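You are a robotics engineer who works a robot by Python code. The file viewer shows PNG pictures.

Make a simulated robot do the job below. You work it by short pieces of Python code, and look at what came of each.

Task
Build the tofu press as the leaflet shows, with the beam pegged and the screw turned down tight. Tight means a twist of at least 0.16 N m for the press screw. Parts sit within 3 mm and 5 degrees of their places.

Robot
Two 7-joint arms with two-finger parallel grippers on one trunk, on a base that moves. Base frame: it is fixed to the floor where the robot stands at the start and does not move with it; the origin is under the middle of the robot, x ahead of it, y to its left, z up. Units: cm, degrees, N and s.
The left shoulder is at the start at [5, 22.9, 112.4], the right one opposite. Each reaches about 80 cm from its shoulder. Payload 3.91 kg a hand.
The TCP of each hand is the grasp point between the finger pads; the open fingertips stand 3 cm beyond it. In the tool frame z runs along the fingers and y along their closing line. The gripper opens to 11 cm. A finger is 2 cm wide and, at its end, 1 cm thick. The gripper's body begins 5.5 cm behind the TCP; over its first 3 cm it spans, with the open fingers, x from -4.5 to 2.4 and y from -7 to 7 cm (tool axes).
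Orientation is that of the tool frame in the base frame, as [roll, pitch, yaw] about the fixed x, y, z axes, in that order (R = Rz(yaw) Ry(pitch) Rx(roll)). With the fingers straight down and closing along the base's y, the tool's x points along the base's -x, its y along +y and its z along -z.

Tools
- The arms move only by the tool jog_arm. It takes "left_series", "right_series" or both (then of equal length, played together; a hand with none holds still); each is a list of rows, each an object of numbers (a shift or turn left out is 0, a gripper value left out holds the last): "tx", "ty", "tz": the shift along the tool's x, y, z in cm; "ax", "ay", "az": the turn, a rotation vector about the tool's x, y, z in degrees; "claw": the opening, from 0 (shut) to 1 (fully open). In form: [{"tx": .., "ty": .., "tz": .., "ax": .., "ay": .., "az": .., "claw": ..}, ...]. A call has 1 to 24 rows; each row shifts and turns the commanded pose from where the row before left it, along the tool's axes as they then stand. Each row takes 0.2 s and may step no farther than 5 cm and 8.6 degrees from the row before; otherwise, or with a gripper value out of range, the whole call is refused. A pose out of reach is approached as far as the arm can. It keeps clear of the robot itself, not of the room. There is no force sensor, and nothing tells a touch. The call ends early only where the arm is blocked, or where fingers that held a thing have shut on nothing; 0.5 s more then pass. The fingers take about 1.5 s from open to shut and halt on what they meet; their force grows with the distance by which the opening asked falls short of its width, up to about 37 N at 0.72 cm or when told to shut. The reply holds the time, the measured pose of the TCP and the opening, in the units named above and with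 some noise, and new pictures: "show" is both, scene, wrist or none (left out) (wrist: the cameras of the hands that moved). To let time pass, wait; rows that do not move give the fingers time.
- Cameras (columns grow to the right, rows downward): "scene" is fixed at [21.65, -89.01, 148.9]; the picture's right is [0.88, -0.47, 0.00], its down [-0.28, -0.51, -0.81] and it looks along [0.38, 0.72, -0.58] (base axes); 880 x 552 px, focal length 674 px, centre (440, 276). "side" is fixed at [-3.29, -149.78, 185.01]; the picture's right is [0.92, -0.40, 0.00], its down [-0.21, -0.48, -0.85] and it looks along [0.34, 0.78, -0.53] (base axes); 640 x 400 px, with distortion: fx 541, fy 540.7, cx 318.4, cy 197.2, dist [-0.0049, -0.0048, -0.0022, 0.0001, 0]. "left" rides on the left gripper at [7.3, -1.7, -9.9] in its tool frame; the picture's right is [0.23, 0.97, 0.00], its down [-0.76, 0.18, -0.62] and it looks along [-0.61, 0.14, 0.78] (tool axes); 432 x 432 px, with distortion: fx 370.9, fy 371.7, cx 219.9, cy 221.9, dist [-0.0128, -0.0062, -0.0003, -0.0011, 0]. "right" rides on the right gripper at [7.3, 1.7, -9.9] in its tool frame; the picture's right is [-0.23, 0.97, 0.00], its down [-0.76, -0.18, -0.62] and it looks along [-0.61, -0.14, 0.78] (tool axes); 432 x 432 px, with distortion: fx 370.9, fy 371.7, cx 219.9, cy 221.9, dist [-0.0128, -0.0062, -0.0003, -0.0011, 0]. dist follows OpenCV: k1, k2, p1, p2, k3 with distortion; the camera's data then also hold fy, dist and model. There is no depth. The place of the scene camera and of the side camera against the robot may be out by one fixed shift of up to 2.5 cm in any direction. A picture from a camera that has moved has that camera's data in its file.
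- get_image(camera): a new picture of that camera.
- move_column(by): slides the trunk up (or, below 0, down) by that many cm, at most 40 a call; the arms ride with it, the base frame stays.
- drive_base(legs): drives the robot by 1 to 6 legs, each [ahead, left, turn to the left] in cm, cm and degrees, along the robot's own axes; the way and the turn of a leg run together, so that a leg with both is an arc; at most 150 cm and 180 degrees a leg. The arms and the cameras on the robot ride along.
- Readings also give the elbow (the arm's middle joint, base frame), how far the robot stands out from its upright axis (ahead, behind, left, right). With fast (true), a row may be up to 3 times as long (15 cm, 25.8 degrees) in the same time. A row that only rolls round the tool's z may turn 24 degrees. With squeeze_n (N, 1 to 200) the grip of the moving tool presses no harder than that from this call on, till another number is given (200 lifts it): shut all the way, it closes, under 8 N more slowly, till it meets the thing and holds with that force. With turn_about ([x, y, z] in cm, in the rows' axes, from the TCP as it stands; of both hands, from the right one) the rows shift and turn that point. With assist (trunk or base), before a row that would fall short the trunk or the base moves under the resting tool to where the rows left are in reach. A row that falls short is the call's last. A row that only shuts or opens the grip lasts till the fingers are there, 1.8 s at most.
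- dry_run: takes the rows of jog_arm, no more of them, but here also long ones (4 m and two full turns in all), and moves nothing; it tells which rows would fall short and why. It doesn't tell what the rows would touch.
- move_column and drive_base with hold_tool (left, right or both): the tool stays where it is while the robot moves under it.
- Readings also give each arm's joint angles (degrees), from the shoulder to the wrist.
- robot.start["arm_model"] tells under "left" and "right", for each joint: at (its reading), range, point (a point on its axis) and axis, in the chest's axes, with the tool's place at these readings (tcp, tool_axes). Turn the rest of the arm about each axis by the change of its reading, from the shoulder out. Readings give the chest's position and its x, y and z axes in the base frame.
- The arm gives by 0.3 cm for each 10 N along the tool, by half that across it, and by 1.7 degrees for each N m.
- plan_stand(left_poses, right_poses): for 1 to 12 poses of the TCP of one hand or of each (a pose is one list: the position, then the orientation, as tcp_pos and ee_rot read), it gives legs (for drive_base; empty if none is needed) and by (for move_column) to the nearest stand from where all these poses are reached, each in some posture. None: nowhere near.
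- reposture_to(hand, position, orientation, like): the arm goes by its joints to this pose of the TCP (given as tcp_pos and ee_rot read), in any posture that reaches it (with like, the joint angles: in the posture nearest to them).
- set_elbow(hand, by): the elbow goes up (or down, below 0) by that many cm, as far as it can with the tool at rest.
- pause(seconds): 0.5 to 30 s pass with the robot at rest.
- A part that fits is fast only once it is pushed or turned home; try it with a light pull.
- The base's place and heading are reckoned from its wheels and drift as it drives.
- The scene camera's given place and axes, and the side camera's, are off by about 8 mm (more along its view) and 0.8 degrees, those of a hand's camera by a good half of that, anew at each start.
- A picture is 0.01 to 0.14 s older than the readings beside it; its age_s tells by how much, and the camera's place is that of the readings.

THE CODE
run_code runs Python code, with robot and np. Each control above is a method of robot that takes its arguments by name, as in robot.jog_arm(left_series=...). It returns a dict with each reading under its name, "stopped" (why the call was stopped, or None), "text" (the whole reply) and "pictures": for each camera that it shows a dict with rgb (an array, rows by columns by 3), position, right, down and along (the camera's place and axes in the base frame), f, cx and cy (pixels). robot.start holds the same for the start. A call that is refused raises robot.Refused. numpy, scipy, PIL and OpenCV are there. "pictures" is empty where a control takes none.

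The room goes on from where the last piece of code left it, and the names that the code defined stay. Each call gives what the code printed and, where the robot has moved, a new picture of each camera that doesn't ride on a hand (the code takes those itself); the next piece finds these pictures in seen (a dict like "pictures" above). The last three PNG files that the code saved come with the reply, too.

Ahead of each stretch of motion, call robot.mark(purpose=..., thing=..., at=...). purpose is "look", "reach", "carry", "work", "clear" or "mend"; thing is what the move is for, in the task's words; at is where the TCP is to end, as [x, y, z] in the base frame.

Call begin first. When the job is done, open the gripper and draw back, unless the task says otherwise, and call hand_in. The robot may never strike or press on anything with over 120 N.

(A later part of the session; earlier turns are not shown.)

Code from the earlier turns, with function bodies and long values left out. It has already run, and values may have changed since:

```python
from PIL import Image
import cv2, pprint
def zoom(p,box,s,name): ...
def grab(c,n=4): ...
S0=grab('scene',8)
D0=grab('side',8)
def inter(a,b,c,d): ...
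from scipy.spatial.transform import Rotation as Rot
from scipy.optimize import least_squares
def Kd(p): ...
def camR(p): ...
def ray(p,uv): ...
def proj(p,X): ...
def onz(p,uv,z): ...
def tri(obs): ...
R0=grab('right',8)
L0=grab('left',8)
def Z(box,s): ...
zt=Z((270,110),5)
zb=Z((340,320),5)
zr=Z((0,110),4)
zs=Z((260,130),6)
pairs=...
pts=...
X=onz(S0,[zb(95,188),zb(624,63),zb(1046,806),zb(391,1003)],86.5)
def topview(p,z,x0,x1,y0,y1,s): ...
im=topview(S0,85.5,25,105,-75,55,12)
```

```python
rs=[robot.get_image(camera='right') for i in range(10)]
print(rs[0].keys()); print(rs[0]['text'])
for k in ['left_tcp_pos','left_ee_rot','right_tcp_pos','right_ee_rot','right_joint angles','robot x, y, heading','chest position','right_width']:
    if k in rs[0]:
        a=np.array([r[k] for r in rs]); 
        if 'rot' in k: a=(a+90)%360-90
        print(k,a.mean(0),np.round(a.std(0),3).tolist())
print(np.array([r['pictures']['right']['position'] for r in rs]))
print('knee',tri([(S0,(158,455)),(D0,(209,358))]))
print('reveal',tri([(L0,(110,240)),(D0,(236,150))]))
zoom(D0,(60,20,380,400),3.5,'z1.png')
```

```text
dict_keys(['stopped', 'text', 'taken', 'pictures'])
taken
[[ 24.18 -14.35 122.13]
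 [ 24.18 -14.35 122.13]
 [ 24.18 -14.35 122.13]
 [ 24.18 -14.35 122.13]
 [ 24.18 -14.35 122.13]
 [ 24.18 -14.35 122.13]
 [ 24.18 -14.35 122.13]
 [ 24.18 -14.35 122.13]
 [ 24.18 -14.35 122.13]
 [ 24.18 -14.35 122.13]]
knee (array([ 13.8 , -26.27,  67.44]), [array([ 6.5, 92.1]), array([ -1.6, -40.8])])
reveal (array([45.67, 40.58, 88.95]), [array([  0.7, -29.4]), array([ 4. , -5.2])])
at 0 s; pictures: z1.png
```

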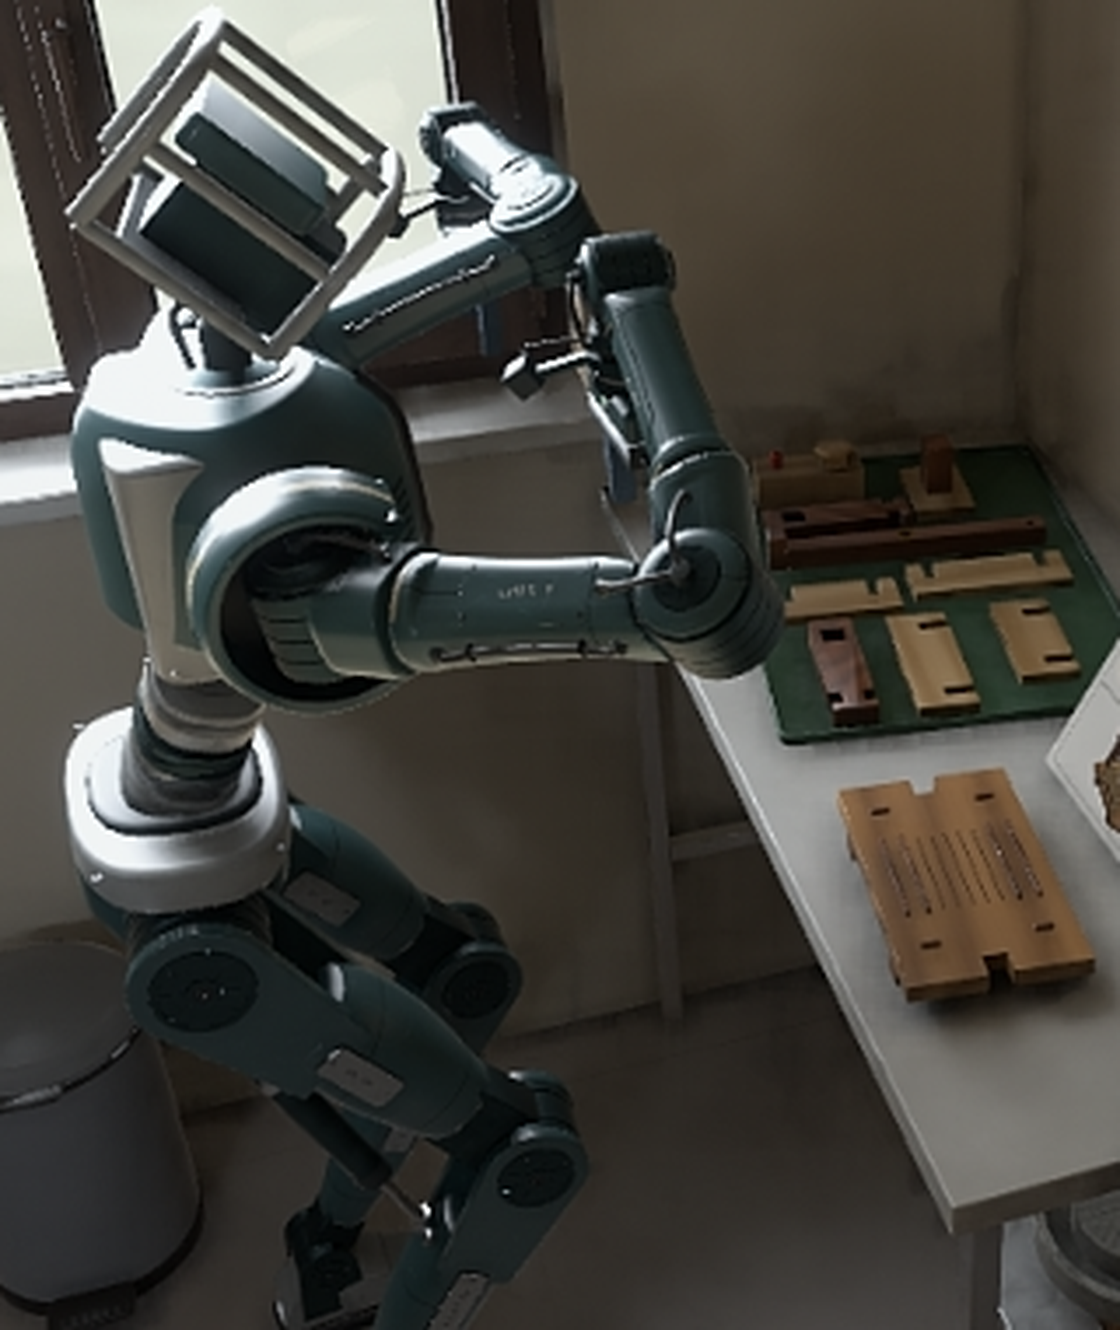

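```python
AM=robot.start['arm_model']
def rv(a,deg): a=np.array(a,float); return Rot.from_rotvec(a/np.linalg.norm(a)*np.radians(deg)).as_matrix()
def Rx(d): return rv([1,0,0],d)
def Ry(d): return rv([0,1,0],d)
def Rz(d): return rv([0,0,1],d)
def orth(M): u,s,vt=np.linalg.svd(M); return u@vt
def rod(a,t):
    K=np.array([[0,-a[2],a[1]],[a[2],0,-a[0]],[-a[1],a[0],0]]); return np.eye(3)+np.sin(t)*K+(1-np.cos(t))*K@K
AMn={h:dict(ax=np.array(m['axis'])/np.linalg.norm(m['axis'],axis=1)[:,None],pt=np.array(m['point']),at=np.array(m['at']),tcp=np.array(m['tcp']),R=orth(np.array(m['tool_axes']).T),rg=np.array(m['range'])) for h,m in AM.items()}
def fk(h,q,full=False):
    m=AMn[h];R=np.eye(3);t=np.zeros(3);ps=[];axs=[]
    for i in range(7):
        ps.append(R@m['pt'][i]+t);axs.append(R@m['ax'][i])
        Ri=rod(m['ax'][i],np.radians(q[i]-m['at'][i]))
        t=t+R@(m['pt'][i]-Ri@m['pt'][i]);R=R@Ri
    p=R@m['tcp']+t;Rt=R@m['R']
    return (p,Rt,np.array(ps),np.array(axs)) if full else (p,Rt)
CH=[np.array([13,-16,112.4]),Rz(-10)]
QN=np.array([70,30,-50,80,-50,70,0.])
def ik(h,p,R,q0=None,w=0.02,qn=None):
    pc=CH[1].T@(np.array(p)-CH[0]);Rc=CH[1].T@R;rg=AMn[h]['rg']
    qn=QN if qn is None else qn
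    def f(q):
        a,b=fk(h,q);return np.r_[(a-pc)*10,Rot.from_matrix(b.T@Rc).as_rotvec()*300,w*(q-qn)*[.3,1,1,0,.3,.5,.1]]
    best=None
    for s in ([q0] if q0 is not None else [np.r_[QN[:6],j] for j in(-120,0,120)]):
        r=least_squares(f,np.clip(s,rg[:,0]+1.1,rg[:,1]-1.1),bounds=(rg[:,0]+1,rg[:,1]-1),max_nfev=60)
        if best is None or r.cost<best.cost: best=r
    q=best.x;ps=fk(h,q,True)[2]
    return q,np.linalg.norm(best.fun[:6])/10,CH[1]@ps[3]+CH[0]
DOWN=np.diag([-1.,1,-1])
def TD(psi,tilt=0): # psi: yaw, 180 = camera on the far side; tilt>0 swings the fingers toward the camera side
    return Rz(psi)@DOWN@Ry(tilt)
def chk(n,h,p,R):
    q,e,el=ik(h,p,R);print(f'{n:10s}',h[0],q.round(0),'err %.2f'%e,'elbow',el.round(0))
def HL(az,cam): # left hand level, pointing to az; cam +1: camera on its left
    z=Rz(az)@[1,0,0];x=cam*Rz(az)@[0,1,0];return np.c_[x,np.cross(z,x),z]
chk('LW1 A','left',[62,-2,87.5],TD(258.5));chk('LW1 B','left',[62,-2,87.5],TD(78.5))
chk('LW2','left',[71,9,87.5],TD(168.5));chk('EW1','left',[73,-2,87.5],TD(78.5));chk('EW2','left',[56,10,87.5],TD(168.5))
for az in(-45,-70,-99):
  for c in(1,-1): chk(f'ho{az},{c}','left',[52,-20,102],HL(az,c))
for ps in(80.7,125,170.7,260.7,300): 
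    chk(f'Rho{ps}','right',[52,-22,105],TD(ps))
for ps in(80.7,170.7,260.7,350.7): 
    chk(f'Rpl{ps}','right',[50,-38,93],TD(ps))
chk('fol','left',[77,29.5,92],TD(168.5,20));chk('folp','left',[49.5,-38.4,94],TD(170.7,20))
chk('P1','left',[52.5,-2,87],TD(78.5,45));chk('P1p','left',[47.5,-50.5,96],TD(260.7,-45));chk('P2','left',[60,26,87],TD(168.5,45));chk('P2p','left',[51.5,-25,96],TD(260.7,-45))
chk('beam','left',[58,20,88],TD(168.5,0));chk('beam0','left',[56,2,100],TD(80.7,0));chk('beam1','left',[52,-24,100],TD(80.7,0))
chk('peg','left',[58.6,33,92],TD(170,0));chk('pegp','left',[47,-53,102],TD(110,30))
chk('screw','left',[65,31,93],TD(170,0));chk('screwp','left',[49.5,-38.4,106],TD(110,0))
```

```text
LW1 A      l [  55.   43.  -54.  103. -113.  104.  137.] err 0.00 elbow [ 45.  22. 100.]
LW1 B      l [  55.   43.  -54.  103. -112.  104.  -43.] err 0.00 elbow [ 45.  22. 100.]
LW2        l [  60.   47.  -52.   79. -113.  100.   22.] err 0.00 elbow [ 45.  24. 102.]
EW1        l [  66.   32.  -58.   71. -116.  100.  -61.] err 0.00 elbow [ 49.  16. 102.]
EW2        l [  41.   69.  -45.  118. -105.   96.   40.] err 0.00 elbow [ 36.  32. 104.]
ho-45,1    l [ 18.  32. -48. 143. -13. -48. -46.] err 0.01 elbow [34. 19. 87.]
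ho-45,-1   l [  -9.   -6.  -23.  143. -163.   50. -110.] err 0.02 elbow [18.  2. 82.]
ho-70,1    l [  15.   36.  -31.  135. -125.   30.   82.] err 0.00 elbow [33. 22. 88.]
ho-70,-1   l [  16.   38.  -32.  135. -126.   29.  -96.] err 0.00 elbow [34. 22. 89.]
ho-99,1    l [ 33.  43. -41. 117. -56.  42.  28.] err 0.00 elbow [39. 23. 93.]
ho-99,-1   l [  32.   42.  -39.  117.  -57.   43. -151.] err 0.00 elbow [39. 23. 93.]
Rho80.7    r [112.  14. -94.  97. -68.  89. 171.] err 0.00 elbow [ 41. -50. 124.]
Rho125     r [ 89.  11. -68.  97. -88. 112. 132.] err 0.00 elbow [ 44. -49. 113.]
Rho170.7   r [ 89.  11. -68.  97. -88. 112.  86.] err 0.00 elbow [ 44. -49. 113.]
Rho260.7   r [ 89.  11. -68.  97. -88. 112.  -4.] err 0.00 elbow [ 44. -49. 113.]
Rho300     r [ 89.  11. -68.  97. -88. 112. -43.] err 0.00 elbow [ 44. -49. 113.]
Rpl80.7    r [  62.   38.  -58.  115. -105.  112.  158.] err 0.00 elbow [ 34. -61. 101.]
Rpl170.7   r [  62.   38.  -58.  115. -105.  111.   68.] err 0.00 elbow [ 34. -61. 101.]
Rpl260.7   r [  62.   38.  -58.  115. -104.  111.  -22.] err 0.00 elbow [ 34. -61. 102.]
Rpl350.7   r [  62.   38.  -58.  115. -104.  111. -112.] err 0.00 elbow [ 34. -61. 102.]
fol        l [  62.   62.  -47.   60. -107.   79.  -10.] err 0.00 elbow [ 41.  30. 106.]
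folp       l [  75.  -14.  -77.   84. -127.  105.   90.] err 0.00 elbow [ 49.  -9. 105.]
P1         l [ 27.  68. -40. 116. -73.  64. -63.] err 0.00 elbow [ 34.  32. 102.]
P1p        l [  67.  -14.  -68.   74. -113.   63.  169.] err 0.00 elbow [ 47.  -8. 101.]
P2         l [  38.  106.  -73.  115. -131.   13.   46.] err 0.00 elbow [ 24.  36. 118.]
P2p        l [  54.   29.  -54.  115. -100.   73.  162.] err 0.00 elbow [47. 15. 97.]
beam       l [ 42.  82. -48. 108. -97.  87.  22.] err 0.00 elbow [ 32.  35. 109.]
beam0      l [ 69.  55. -51. 118. -91. 114. -31.] err 0.00 elbow [ 44.  27. 107.]
beam1      l [ 82.  11. -69.  99. -96. 111.  -4.] err 0.00 elbow [ 53.   4. 109.]
peg        l [ 49.  91. -53.  91. -89.  87.  -0.] err 0.00 elbow [ 29.  36. 113.]
pegp       l [101. -22. -90.  67. -95.  63.  32.] err 1.56 elbow [ 47. -12. 118.]
screw      l [  55.   75.  -46.   78. -100.   98.   -2.] err 0.00 elbow [ 35.  33. 108.]
screwp     l [ 96. -16. -71.  65. -92. 108.  22.] err 0.00 elbow [ 49. -10. 116.]
at 0 s; pictures: none, as the robot has not moved
```

```python
CH=[np.array([12,-19,112.4]),Rz(-20)]
chk('LW1 A','left',[60.5,-9,87.5],TD(258.5));chk('LW1 Ah','left',[60.5,-9,100],TD(258.5))
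chk('LW2','left',[77.5,8,87.5],TD(168.5));chk('EW1','left',[73,-2,87.5],TD(78.5));chk('EW2','left',[53,10,87.5],TD(168.5))
V=Rz(-10)@Rx(-45)@Rz(10); V2=Rz(-10)@Rx(45)@Rz(10)
chk('hoA','left',[50,-17,100],V@TD(170));chk('hoB','left',[50,-17,100],V@TD(-10));chk('hoR','right',[53,-22,100],V2@TD(170))
for ps in(170.7,260.7): 
    chk(f'Rpl{ps}','right',[50,-38,93],TD(ps))
chk('fol','left',[77,29.5,92],TD(168.5,20));chk('fol0','left',[77,29.5,92],TD(168.5,0));chk('folp','left',[49.5,-38.4,94],TD(170.7,20))
chk('P1','left',[52.5,-2,87],TD(78.5,45));chk('P1p','left',[47.5,-50.5,96],TD(260.7,-45));chk('P2','left',[60,26,87],TD(168.5,45));chk('P2p','left',[51.5,-25,96],TD(260.7,-45))
chk('beam','left',[58,20,88],TD(168.5,0));chk('beam0','left',[56,2,100],TD(80.7,0));chk('beam1','left',[52,-24,100],TD(80.7,0))
chk('peg','left',[58.6,33,92],TD(200,20));chk('pegp','left',[47,-53,102],TD(110,20))
chk('screw','left',[65,31,93],TD(170,0));chk('screwp','left',[49.5,-38.4,106],TD(110,0))
```

```text
LW1 A      l [  49.   52.  -50.  111. -110.  103.  146.] err 0.00 elbow [ 48.  17. 100.]
LW1 Ah     l [ 70.  53. -53. 111. -94. 114. 152.] err 0.00 elbow [ 51.  17. 107.]
LW2        l [  61.   55.  -50.   64. -111.   96.   11.] err 0.00 elbow [ 49.  18. 104.]
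EW1        l [  58.   51.  -51.   81. -112.   99.  -60.] err 0.00 elbow [ 50.  16. 102.]
EW2        l [ 43. 101. -61. 128. -94.  72.  38.] err 0.00 elbow [ 33.  30. 116.]
hoA        l [ 44.  67. -36. 133. -78.  67.  66.] err 0.00 elbow [ 44.  24. 104.]
hoB        l [  44.   66.  -36.  133.  -78.   67. -114.] err 0.00 elbow [ 44.  23. 104.]
hoR        r [ 67.  13. -61. 100. -93.  73.  68.] err 0.00 elbow [ 34. -57. 101.]
Rpl170.7   r [  69.   20.  -66.  102. -107.  110.   64.] err 0.00 elbow [ 32. -60. 102.]
Rpl260.7   r [  69.   20.  -66.  102. -107.  110.  -26.] err 0.00 elbow [ 32. -60. 102.]
fol        l [ 52.  80. -47.  59. -93.  72. -16.] err 0.00 elbow [ 41.  27. 109.]
fol0       l [  73.   62.  -51.   31. -115.   95.  -26.] err 0.00 elbow [ 48.  20. 109.]
folp       l [  73.    2.  -74.  100. -126.  110.   96.] err 0.00 elbow [ 52. -10. 104.]
P1         l [ 31.  95. -58. 119. -49.  47. -84.] err 0.00 elbow [ 36.  30. 114.]
P1p        l [  54.   -2.  -54.   91. -125.   76.  171.] err 0.00 elbow [ 48. -11.  95.]
P2         l [ 47. 118. -92. 111. -43.   1. -42.] err 0.00 elbow [ 25.  31. 121.]
P2p        l [ 46.  47. -44. 125. -96.  71. 163.] err 0.00 elbow [48. 15. 98.]
beam       l [ 45. 104. -64. 108. -86.  70.  15.] err 0.00 elbow [ 32.  31. 117.]
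beam0      l [ 61.  79. -45. 124. -85. 107. -36.] err 0.00 elbow [ 41.  27. 110.]
beam1      l [ 77.  28. -62. 112. -93. 114.   1.] err 0.00 elbow [ 55.   3. 107.]
peg        l [ 54. 119. -77. 103. -88.  51.  29.] err 0.00 elbow [ 24.  31. 120.]
pegp       l [  87.  -15.  -71.   70. -111.   90.   31.] err 0.00 elbow [ 49. -18. 111.]
screw      l [ 51.  95. -56.  76. -86.  86.  -8.] err 0.00 elbow [ 35.  30. 114.]
screwp     l [ 92.   2. -69.  84. -90. 111.  32.] err 0.00 elbow [ 53. -11. 114.]
at 0 s; pictures: none, as the robot has not moved
```

```python
ST=robot.start
def pose(h,st=None):
    st=st or ST
    return np.array(st[h+'_tcp_pos'],float),Rot.from_euler('xyz',st[h+'_ee_rot'],degrees=True).as_matrix()
def upd(r,pr=True):
    global ST
    ST=r
    if pr:
        print('t',r['t'],'stopped',r['stopped'],'chest',r['chest position'])
        for h in('left','right'): print(' ',h,r[h+'_tcp_pos'],r[h+'_ee_rot'],'w',r[h+'_width'],'q',r[h+'_joint angles'],'el',r[h+'_elbow'])
    return r
R0['st']=robot.start;L0['st']=robot.start
robot.mark(purpose='reach',thing='long wall',at=[53.7,19.5,105.3])
r=upd(robot.drive_base(legs=[[0,-10,0],[12,-6.5,-15]]))
print(r['text'])
def shot(c,n=3):
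    p=grab(c,n);p['st']=ST;p['cam']=c;return p
R1=shot('right');L1=shot('left')
zoom(R1,(0,0,432,360),3,'z1.png');zoom(L1,(0,0,432,360),3,'z2.png')
```

```text
t 2.8 stopped None chest [10.96, -17.69, 112.45]
  left [53.61, 19.78, 105.26] [179.9, 0.0, 165.0] w 11.01 q [111.3, -14.1, 87.4, 110.8, 67.9, 89.8, 82.8] el [47.5, -9.51, 123.65]
  right [37.1, -41.24, 112.39] [180.0, 0.1, 165.2] w 11.0 q [100.4, 42.7, -61.1, 121.8, -62.4, 115.2, -92.7] el [27.14, -66.08, 117.79]
t: 2.8
left_tcp_pos: [53.61, 19.78, 105.26]
left_ee_rot: [179.9, 0.0, 165.0]
left_width: 11.01
left_joint angles: [111.3, -14.1, 87.4, 110.8, 67.9, 89.8, 82.8]
left_elbow: [47.5, -9.51, 123.65]
right_tcp_pos: [37.1, -41.24, 112.39]
right_ee_rot: [180.0, 0.1, 165.2]
right_width: 11.0
right_joint angles: [100.4, 42.7, -61.1, 121.8, -62.4, 115.2, -92.7]
right_elbow: [27.14, -66.08, 117.79]
trunk travel left (down, up): [-34.4, 15.9]
robot x, y, heading: [10.62, -17.57, -14.7]
stands out: [39.6, 29.5, 54.3, 49.6]
chest position: [10.96, -17.69, 112.45]
chest axes: [[0.9662, -0.2579, -0.0002], [0.2579, 0.9662, 0.0001], [0.0002, -0.0002, 1.0]]
at 3 s; pictures: scene, side, z1.png, z2.png
```

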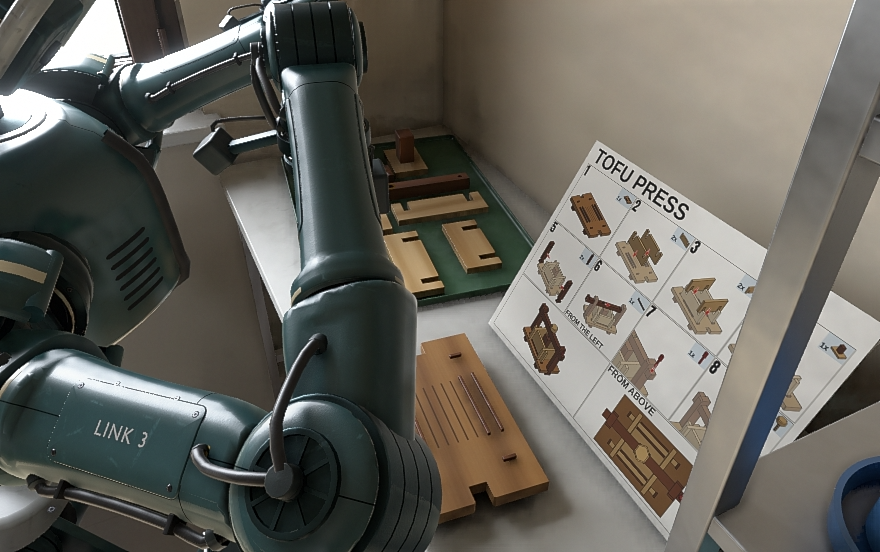

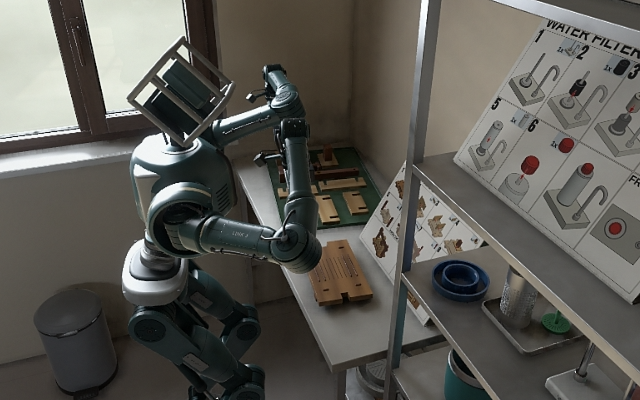

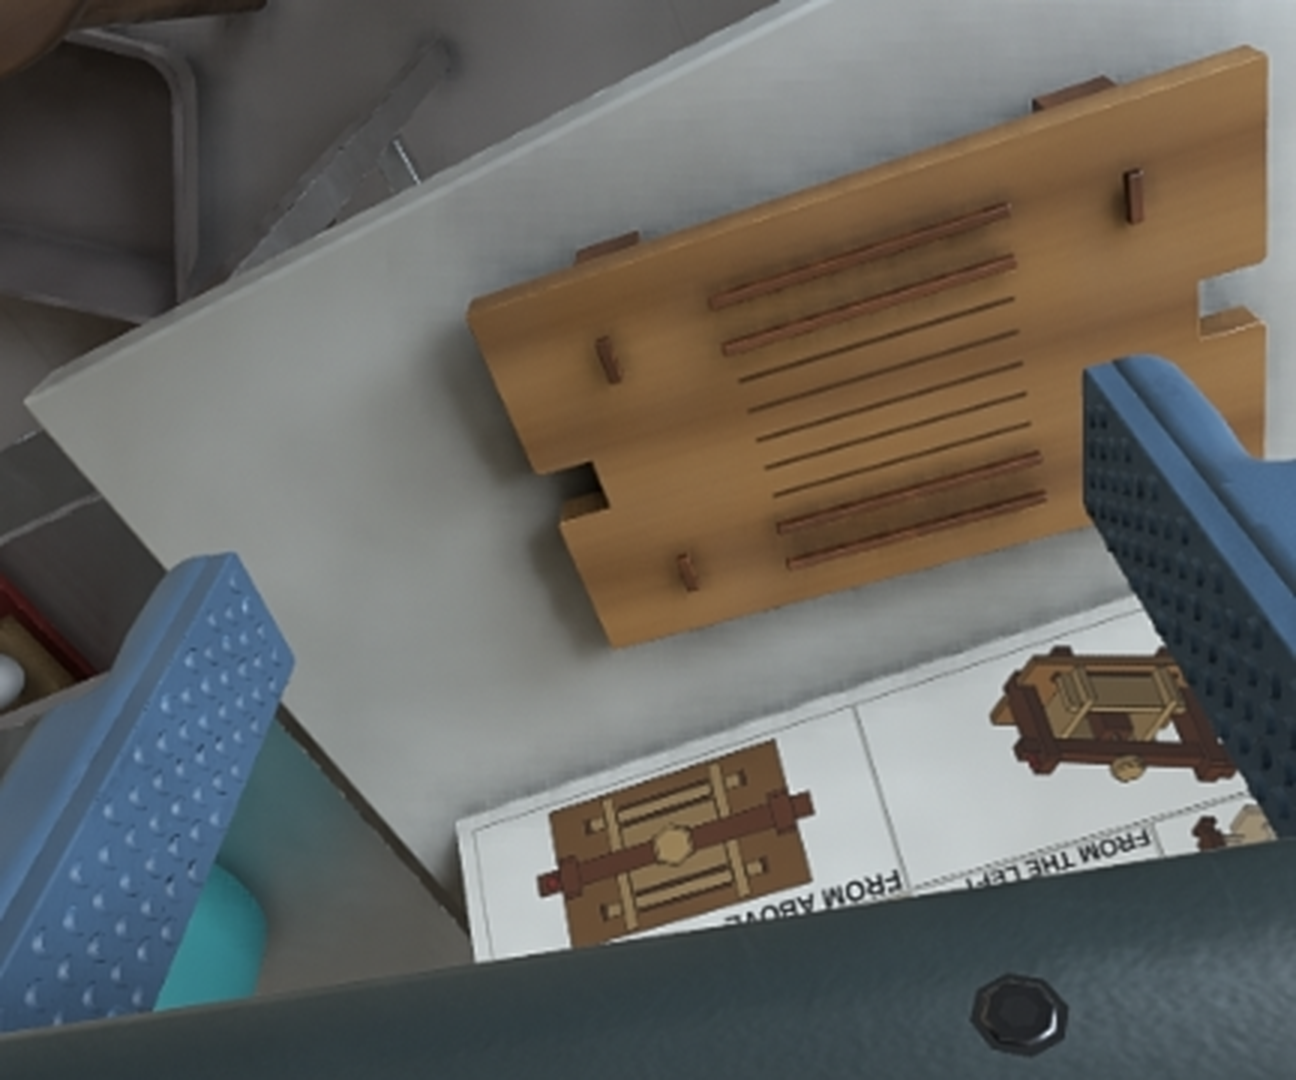

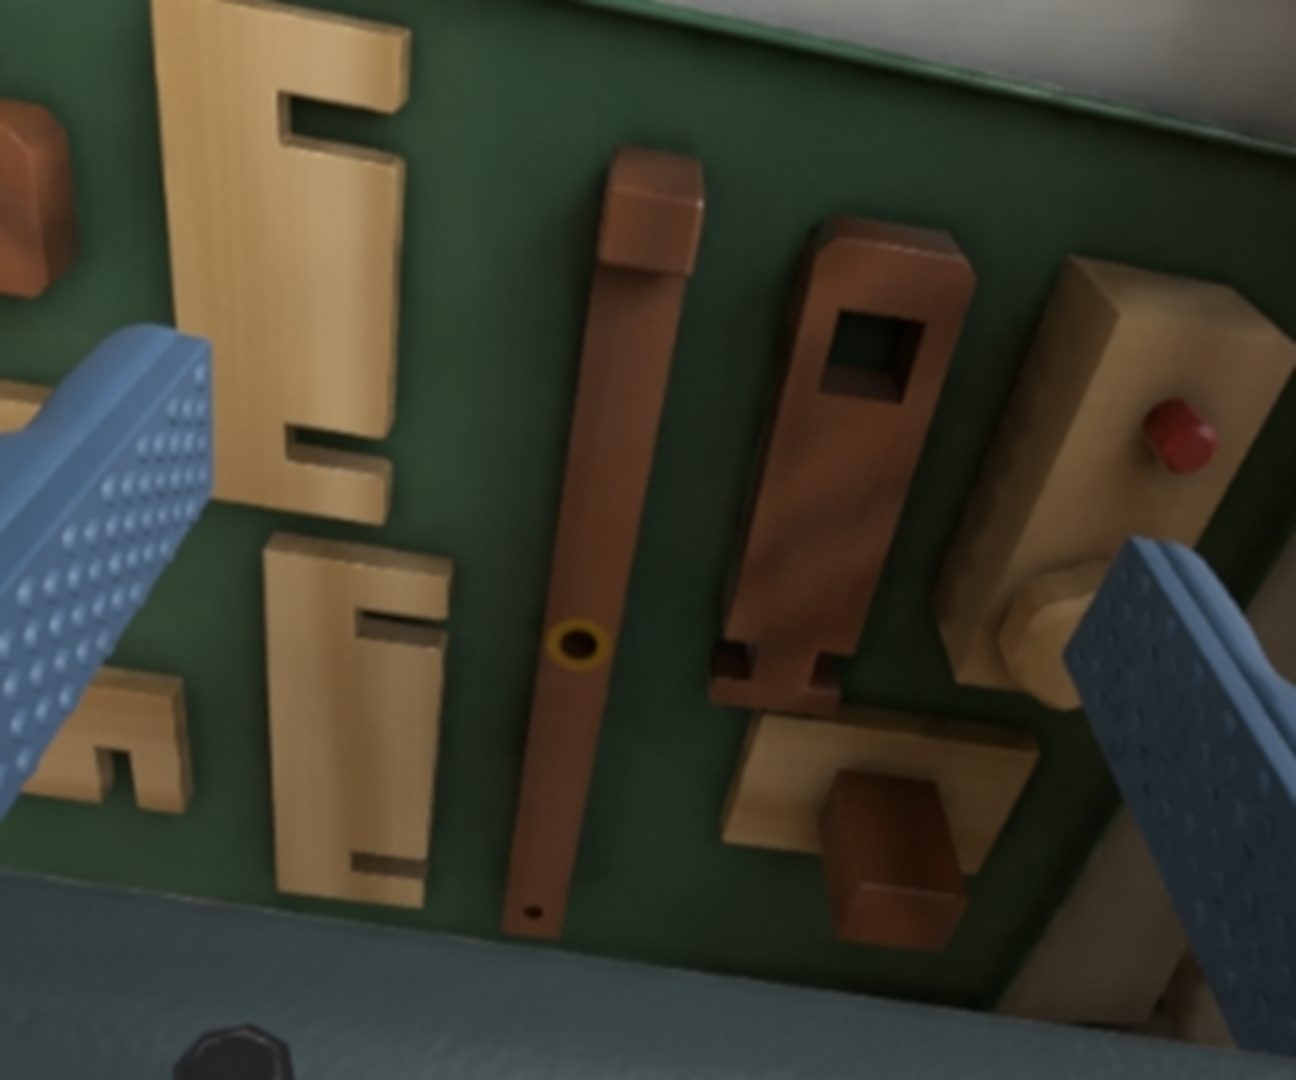

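```python
np.set_printoptions(precision=3,suppress=True,linewidth=150)
for a,b in((L0,R0),(L1,R1)):
    print(camR(a)@(b['position']-a['position']),np.degrees(Rot.from_matrix(camR(a)@camR(b).T).as_rotvec()),a['position'],b['position'],a['along'],b['along'])
def rang(A,B): return np.degrees(np.linalg.norm(Rot.from_matrix(A.T@B).as_rotvec()))
def dense(p0,R0_,wps,blend=0.35):
    # wps: list of (p,R); returns dense blended path
    P=[np.array(p0,float)]+[np.array(w[0],float) for w in wps];Rs=[R0_]+[w[1] for w in wps]
    sp=[(w[2] if len(w)>2 else 1.) for w in wps]
    T=[max(np.linalg.norm(P[i+1]-P[i])/4.5,rang(Rs[i],Rs[i+1])/8.0,0.05)/sp[i] for i in range(len(wps))]
    tt=np.r_[0,np.cumsum(T)];n=600;ts=np.linspace(0,tt[-1],n)
    # progress on each leg, with overlapping ramps at the corners
    bw=[0]+[min(blend*min(T[i],T[i+1])*2,1.5) for i in range(len(T)-1)]+[0]
    def ramp(x,w): 
        if w<=0: return np.maximum(x,0)
        return np.where(x<-w,0,np.where(x>w,x,(x+w)**2/(4*w)))
    pr=[(ramp(ts-tt[i],min(bw[i],T[i]/2))-ramp(ts-tt[i+1],min(bw[i+1],T[i]/2)))/T[i] for i in range(len(T))]
    rvs=[Rot.from_matrix(Rs[i].T@Rs[i+1]).as_rotvec() for i in range(len(T))]
    def at(u):
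        p=P[0].copy();R=Rs[0]
        for i in range(len(T)):
            s=np.interp(u*tt[-1],ts,pr[i]);p=p+s*(P[i+1]-P[i]);R=R@Rot.from_rotvec(s*rvs[i]).as_matrix()
        return p,R
    return at,tt[-1]
def mkrows(at,n,claw=None,c0=None):
    w=np.ones(n)
    if n>=4: w[0]=w[-1]=0.55
    us=np.r_[0,np.cumsum(w)]/w.sum();ps=[at(u) for u in us];rows=[]
    for i in range(n):
        (p,R),(p2,R2)=ps[i],ps[i+1]
        t=R.T@(p2-p);a=np.degrees(Rot.from_matrix(R.T@R2).as_rotvec())
        if np.linalg.norm(t)>4.95 or np.linalg.norm(a)>8.55: return None
        row=dict(zip(['tx','ty','tz','ax','ay','az'],[round(float(x),4) for x in np.r_[t,a]]))
        if claw is not None:
            cw,u0=(claw if isinstance(claw,tuple) else (claw,0))
            if us[i]>=u0 or i==n-1: row['claw']=float(np.clip(cw/11,0,1))
        rows.append(row)
    return rows
def plan(left=None,right=None,lc=None,rc=None,src=None):
    A={}
    for h,w in(('left',left),('right',right)):
        if w: A[h]=dense(*(src[h] if src and h in src else CMD[h]),w)
    n=max(1,int(np.ceil(max(a[1] for a in A.values())-1e-6)))
    while True:
        out={h+'_series':mkrows(A[h][0],n,{'left':lc,'right':rc}[h]) for h in A}
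        if all(v is not None for v in out.values()): return out
        n+=1
def dry(**k):
    o=plan(**k);print('rows',[len(v) for v in o.values()])
    o2={}
    for key,rows in o.items():
        if len(rows)>24:
            nr=[]
            for i in range(0,len(rows),2):
                p=np.zeros(3);R=np.eye(3)
                for r in rows[i:i+2]:
                    p=p+R@[r['tx'],r['ty'],r['tz']];R=R@Rot.from_rotvec(np.radians([r['ax'],r['ay'],r['az']])).as_matrix()
                nr.append(dict(zip(['tx','ty','tz','ax','ay','az'],map(float,np.r_[p,np.degrees(Rot.from_matrix(R).as_rotvec())]))))
            rows=nr
        o2[key]=rows
    r=robot.dry_run(**o2);print(r['text']);return r
def go(left=None,right=None,lc=None,rc=None,**kw):
    o=plan(left,right,lc,rc);n=len(next(iter(o.values())))
    for i in range(0,n,24):
        r=robot.jog_arm(**{k:v[i:i+24] for k,v in o.items()},**kw)
        if r['stopped']: break
    upd(r,False);print('rows',n,'t',r['t'],'stopped',r['stopped'],'chest',r['chest position'])
    for h,w in(('left',left),('right',right)):
        if w:
            CMD[h]=pose(h) if r['stopped'] else (np.array(w[-1][0],float),w[-1][1])
            p,R=pose(h);print(' ',h,p,'err',p-w[-1][0],np.degrees(Rot.from_matrix(R@w[-1][1].T).as_rotvec()).round(2),'w',r[h+'_width'],'q',r[h+'_joint angles'],'el',r[h+'_elbow'])
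    if r['stopped']: print(r['text'])
    return r
CMD={h:pose(h) for h in('left','right')}
CH=[np.array([10.96,-17.69,112.42]),Rz(-14.95)]
V=Rz(-10)@Rx(-45)@Rz(10); V2=Rz(-10)@Rx(45)@Rz(10)
RH=V2@TD(350); HC=np.array([52,-19.,99]); uH=-RH[:,2]
Rready=HC+uH*12
print(Rready)
r=dry(right=[(Rready,RH)]);print(r.keys())
chk('hov','left',[62.8,3,99],TD(258.5))
r=dry(left=[([62.8,3,99],TD(258.5))])
```

```text
[-58.351  -6.277 -13.86 ] [  0.11  -16.293  20.387] [ 24.28  45.56 115.27] [ 24.18 -14.35 122.13] [ 0.608  0.141 -0.782] [ 0.606 -0.141 -0.783]
[-58.323  -6.242 -13.916] [  0.136 -16.447  20.366] [ 46.04  20.12 115.25] [ 30.56 -37.74 122.09] [ 0.624 -0.019 -0.781] [ 0.549 -0.293 -0.783]
[ 50.527 -27.356 107.485]
rows [7]
every row is in reach
dict_keys(['stopped', 'text', 'every row is in reach', 'pictures'])
hov        l [ 66.  59. -48. 102. -98. 113. 131.] err 0.00 elbow [ 44.  24. 107.]
rows [12]
every row is in reach
at 3 s; pictures: scene, side
```

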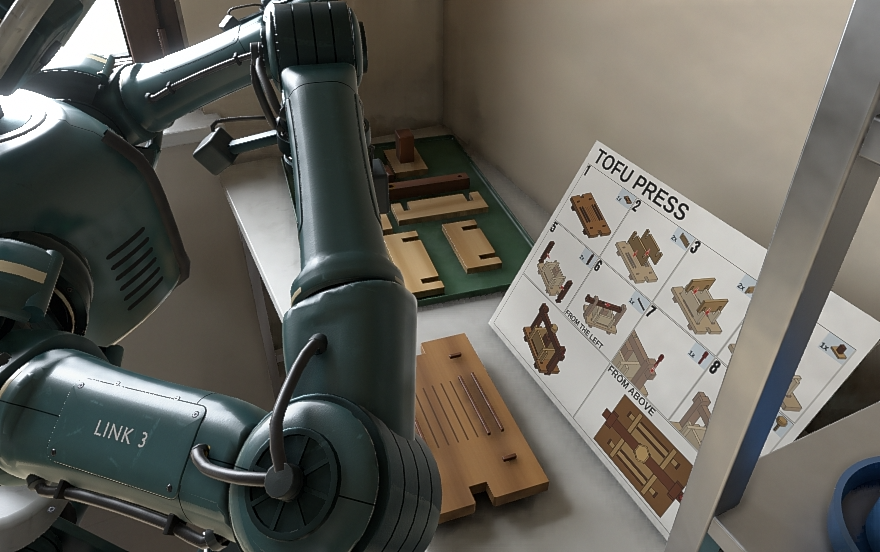

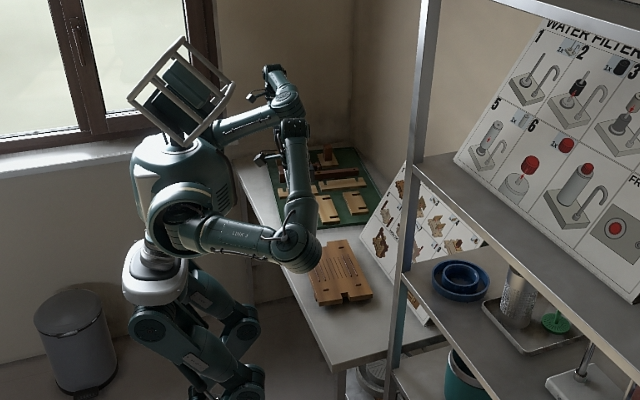

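```python
def eul(R): return [float(x) for x in Rot.from_matrix(R).as_euler('xyz',degrees=True)]
robot.mark(purpose='reach',thing='long wall',at=[62.8,3,100])
try:
    r=upd(robot.reposture_to(hand='left',position=[62.8,3,100],orientation=eul(TD(258.5)),like=[80,57,-62,102,-90,102,131]))
    CMD['left']=(np.array([62.8,3,100.]),TD(258.5))
    if not r['stopped']:
        robot.mark(purpose='reach',thing='long wall',at=Rready.round(1).tolist())
        go(right=[(Rready,RH)],rc=5)
    R2=shot('right');L2=shot('left')
    zoom(R2,(0,0,432,360),3,'z1.png');zoom(L2,(0,0,432,360),3,'z2.png')
except robot.Refused as e: print(e)
```

```text
t 11.2 stopped None chest [10.99, -17.72, 112.46]
  left [62.94, 2.87, 100.06] [179.9, 0.0, 78.5] w 11.01 q [78.5, 61.9, -63.2, 101.5, -92.2, 107.3, 131.4] el [44.11, 24.55, 109.96]
  right [37.12, -41.27, 112.4] [180.0, 0.1, 165.1] w 11.0 q [100.4, 42.7, -61.1, 121.8, -62.4, 115.2, -92.6] el [27.05, -66.33, 117.68]
rows 7 t 13.0 stopped None chest [10.99, -17.71, 112.45]
  right [ 50.67 -27.56 107.28] err [ 0.143 -0.204 -0.205] [ 0.1  -0.02 -0.3 ] w 5.04 q [80.8, 33.1, -63.3, 107.5, -74.5, 70.8, -111.8] el [31.63, -63.14, 108.97]
at 13 s; pictures: scene, side, z1.png, z2.png
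```

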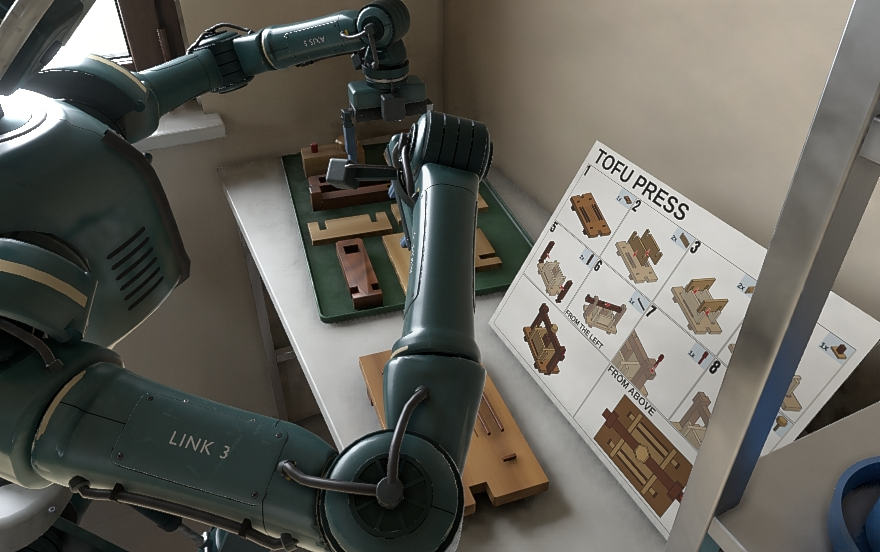

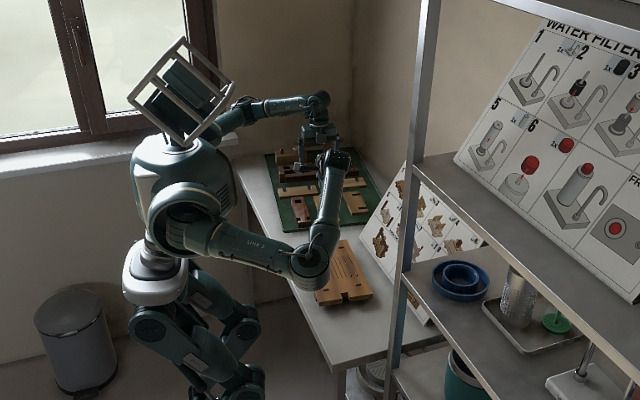

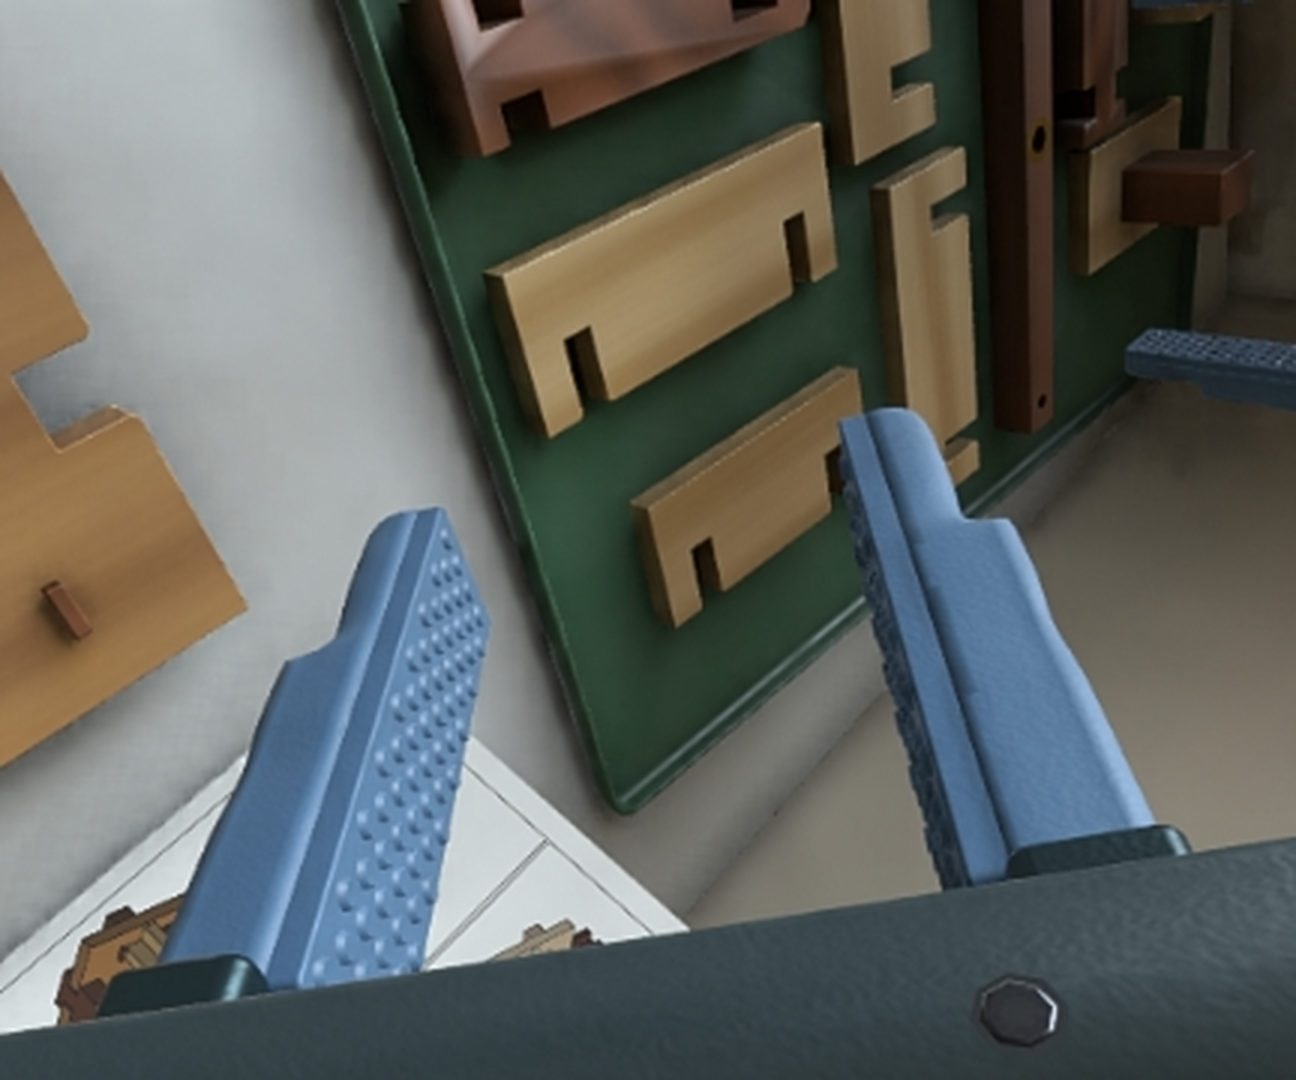

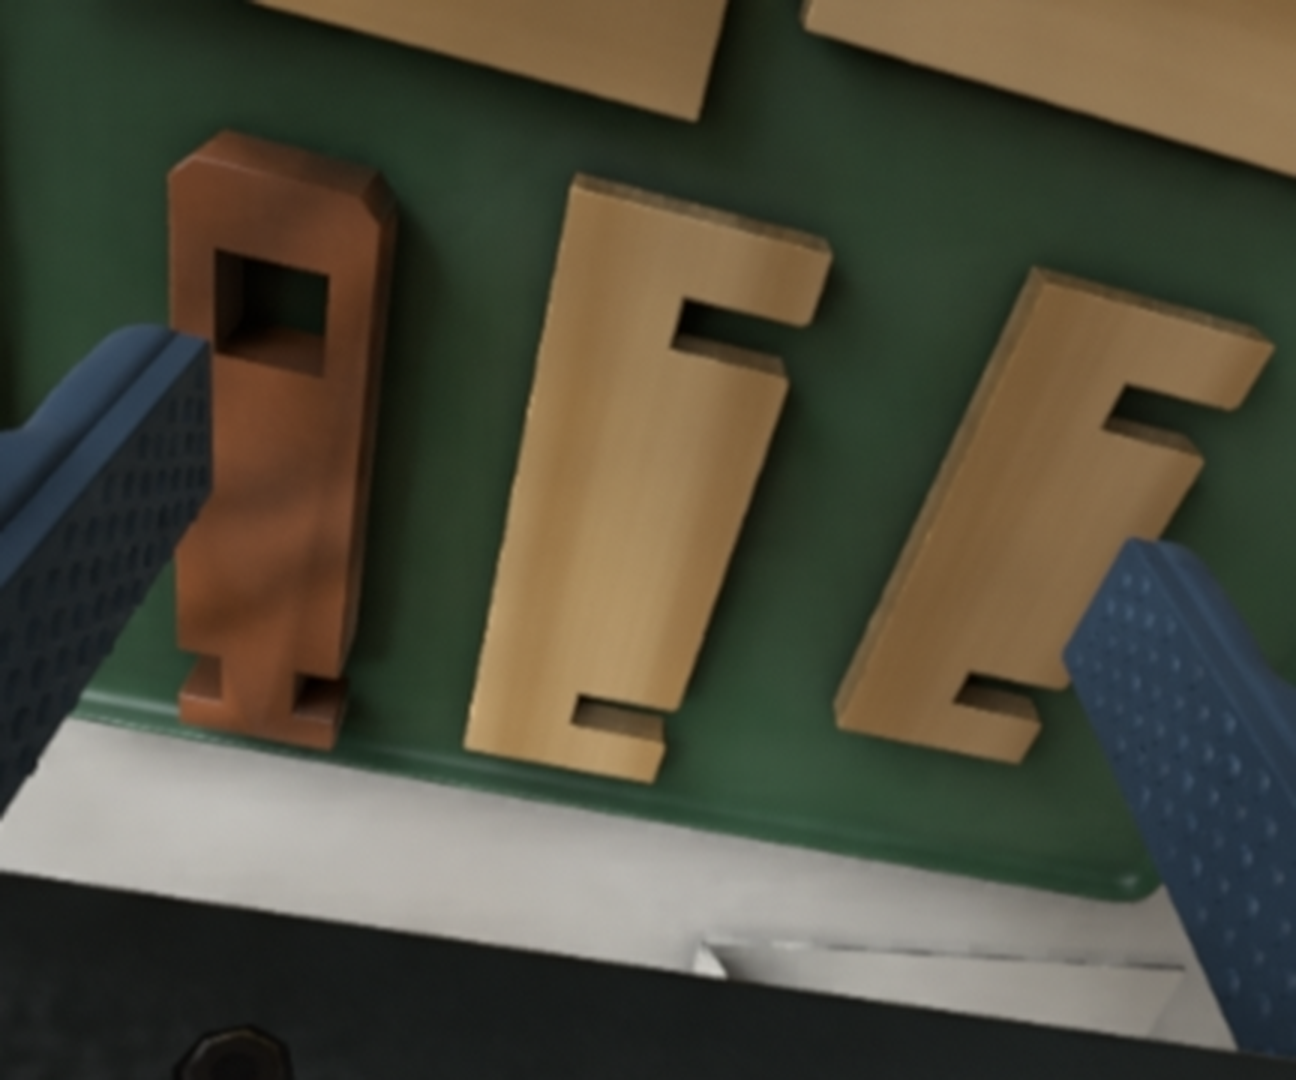

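```python
import time
PAR={};PRI={}
def addp(n,v,s): PAR[n]=float(v);PRI[n]=(float(v),s)
def add6(n,st,sr):
    for i in range(6): addp(f'{n}{i}',0,st if i<3 else sr)
def g6(P,n): 
    return Rot.from_rotvec(np.radians([P[n+'3'],P[n+'4'],P[n+'5']])).as_matrix(),np.array([P[n+'0'],P[n+'1'],P[n+'2']])
for n,v in dict(zt=83,zb=85.5,LL=17.3,EL=14.3,WH=6.3,WT=1.2,Ls1=5.6,Ls2=7,Es1=3.9,Es2=5.3,sd=3.1,bw=15.3,bl=26.7,bt=1.8,nw=2.3,nd=2.4,
  pw=4.45,pl=16.4,pt=2.4,pf=1.2,pn=3.3,pnw=2.0,ph1=12.3,ph2=14.9,phw=2.5,pch=.7,
  Bw=2.3,Bh=2.4,Bt=15.7,Bs=13.4,Be=15.4,BH=3.6,Bp=14.1,fx=7.2,fy=11,ft=1.2,gx=3,gy=4.2,gh=7.2,hx=12.3,hy=4.6,hz=5).items(): addp(n,v,3)
for n,v in dict(r1=3.6,r2=5.6,rw=.4,rh=.3,rl=5.2,sx=4.6,sw=1.0,sy=8.9,st=.5,sh=.4).items(): addp(n,v,.3)
addp('fa',1.0,.1);addp('fz',3,.06);addp('fo',0,.06)
add6('heL',.45,.5);add6('heR',.45,.5);add6('scene',2,1);add6('side',2,1);add6('drift',.5,.4)
for i in(2,3,4): PRI[f'drift{i}']=(0,1e-3)
def prism(poly,z0,z1,vert=True):
    E=[];n=len(poly)
    for i in range(n):
        a,b=poly[i],poly[(i+1)%n]
        E+=[[(*a,z1),(*b,z1)],[(*a,z0),(*b,z0)]]
        if vert:E+=[[(*a,z0),(*a,z1)]]
    return E
def rect(x0,x1,y0,y1): return [(x0,y0),(x1,y0),(x1,y1),(x0,y1)]
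def bx(x0,x1,y0,y1,z0,z1): return [(min(x0,x1),min(y0,y1),min(z0,z1)),(max(x0,x1),max(y0,y1),max(z0,z1))]
def shape(k,P):
    if k in('LW','EW'):
        L,a,b=(P['LL']/2,P['Ls1'],P['Ls2']) if k=='LW' else (P['EL']/2,P['Es1'],P['Es2']);h=P['WH']/2;t=P['WT']/2;d=h-P['sd']
        E=prism([(-L,-h),(L,-h),(L,h),(b,h),(b,d),(a,d),(a,h),(-a,h),(-a,d),(-b,d),(-b,h),(-L,h)],-t,t)
        B=[bx(-L,L,-h,d,-t,t),bx(-a,a,-h,h,-t,t),bx(b,L,-h,h,-t,t),bx(-b,-L,-h,h,-t,t)]
    if k=='P': # y=0 at the foot's end
        w=P['pw']/2;l=P['pl'];t=P['pt']/2;f=P['pf'];n=P['pn'];m=P['pnw']/2;c=P['pch'];hw=P['phw']/2
        E=prism([(-w,0),(w,0),(w,f),(m,f),(m,n),(w,n),(w,l-c),(w-c,l),(c-w,l),(-w,l-c),(-w,n),(-m,n),(-m,f),(-w,f)],-t,t)+prism(rect(-hw,hw,P['ph1'],P['ph2']),-t,t)
        B=[bx(-w,w,0,f,-t,t),bx(-m,m,0,n+1,-t,t),bx(-w,w,n,P['ph1'],-t,t),bx(hw,w,n,l-c,-t,t),bx(-hw,-w,n,l-c,-t,t),bx(c-w,w-c,P['ph2'],l,-t,t),bx(c/2-w,w-c/2,P['ph2'],l-c/2,-t,t)]
    if k=='base':
        w=P['bw']/2;l=P['bl']/2;t=P['bt'];n=P['nw']/2;d=l-P['nd']
        E=prism([(-w,-l),(-n,-l),(-n,-d),(n,-d),(n,-l),(w,-l),(w,l),(n,l),(n,d),(-n,d),(-n,l),(-w,l)],-t,0)
        B=[bx(-w,w,-d,d,-t,0),bx(n,w,-l,l,-t,0),bx(-n,-w,-l,l,-t,0)]
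    if k=='beam': # x toward the tip, 0 at the thread, z=0 underside
        w=P['Bw']/2
        E=prism([(P['Bt'],0),(P['Bt'],P['Bh']),(-P['Bs'],P['Bh']),(-P['Bs'],P['BH']),(-P['Be'],P['BH']),(-P['Be'],0)],-w,w)
        E=np.array(E)[:,:,[0,2,1]];B=[bx(-P['Be'],P['Bt'],-w,w,0,P['Bh']),bx(-P['Be'],-P['Bs'],-w,w,0,P['BH'])]
    if k=='fol':
        a,b,c,d=P['fx']/2,P['fy']/2,P['gx']/2,P['gy']/2
        E=prism(rect(-a,a,-b,b),0,P['ft'])+prism(rect(-c,c,-d,d),P['ft'],P['gh']);B=[bx(-a,a,-b,b,0,P['ft']),bx(-c,c,-d,d,0,P['gh'])]
    if k=='hold':
        a,b=P['hx']/2,P['hy']/2;E=prism(rect(-a,a,-b,b),0,P['hz']);B=[bx(-a,a,-b,b,0,P['hz'])]
    return np.array(E,float),np.array(B,float)
KIND=dict(LW1='LW',LW2='LW',EW1='EW',EW2='EW',P1='P',P2='P',base='base',beam='beam',fol='fol',hold='hold')
for n,v in dict(LW1=(62,-5,-101.5),LW2=(75,9,-11.5),EW1=(73,-5,-101.5),EW2=(57,10,-11.5),P1=(51,-12,-11.5),P2=(72,24,78.5),base=(50,-38.4,-9.3),beam=(69,18,-11.5),fol=(77,29.5,-11.5),hold=(63,33,-11.5)).items():
    for s,x in zip('xya',v): addp(n+'_'+s,x,20)
def pose0(n,P):
    z={'LW':P['zt']+P['WT']/2,'EW':P['zt']+P['WT']/2,'P':P['zt']+P['pt']/2,'base':P['zb']}.get(KIND[n],P['zt'])
    return Rz(P[n+'_a']),np.array([P[n+'_x'],P[n+'_y'],z])
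# nominal hand-eye from the readings so far
HE={}
for h,vs in(('left',[L0,L1,L2]),('right',[R0,R1,R2])):
    for v in vs:
        p,R=pose(h,v['st']);print(h,R.T@(v['position']-p),(camR(v)@R).ravel())
def nomHE(s):
    pos=np.array([7.27,1.69*s,-9.88]);al=np.array([-.6065,-.141*s,.7825]);rt=np.array([-.2264*s,.974,0]);al/=np.linalg.norm(al)
    return orth(np.array([rt,np.cross(al,rt),al])).T,pos
HE={'left':nomHE(-1),'right':nomHE(1)}
for h,v in(('left',L1),('left',L2),('right',R1),('right',R2)):
    a,b=fk(h,v['st'][h+'_joint angles']);p,R=pose(h,v['st']);C=np.array(v['st']['chest axes']).T
    print(h,C@a+v['st']['chest position']-p,np.degrees(Rot.from_matrix(C@b@R.T).as_rotvec()))
```

```text
left [ 7.24  -1.705 -9.956] [ 0.226  0.974  0.    -0.763  0.177 -0.622 -0.606  0.141  0.783]
left [ 7.4   -1.613 -9.993] [ 0.227  0.974 -0.001 -0.761  0.177 -0.624 -0.607  0.142  0.782]
left [ 7.449 -1.808 -9.926] [ 0.229  0.973 -0.001 -0.762  0.179 -0.622 -0.605  0.143  0.783]
right [ 7.177  1.643 -9.81 ] [-0.229  0.973 -0.    -0.762 -0.179 -0.622 -0.606 -0.142  0.783]
right [ 7.2    1.713 -9.713] [-0.23   0.973  0.001 -0.763 -0.179 -0.621 -0.604 -0.143  0.784]
right [ 7.159  1.691 -9.792] [-0.227  0.974  0.001 -0.762 -0.177 -0.623 -0.606 -0.142  0.782]
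left [0.017 0.099 0.033] [-0.052  0.057 -0.009]
left [ 0.011  0.088 -0.037] [ 0.045 -0.004  0.028]
right [ 0.07  -0.004 -0.069] [-0.008  0.091 -0.069]
right [ 0.058  0.087 -0.023] [0.003 0.009 0.08 ]
at 13 s; pictures: none, as the robot has not moved
```

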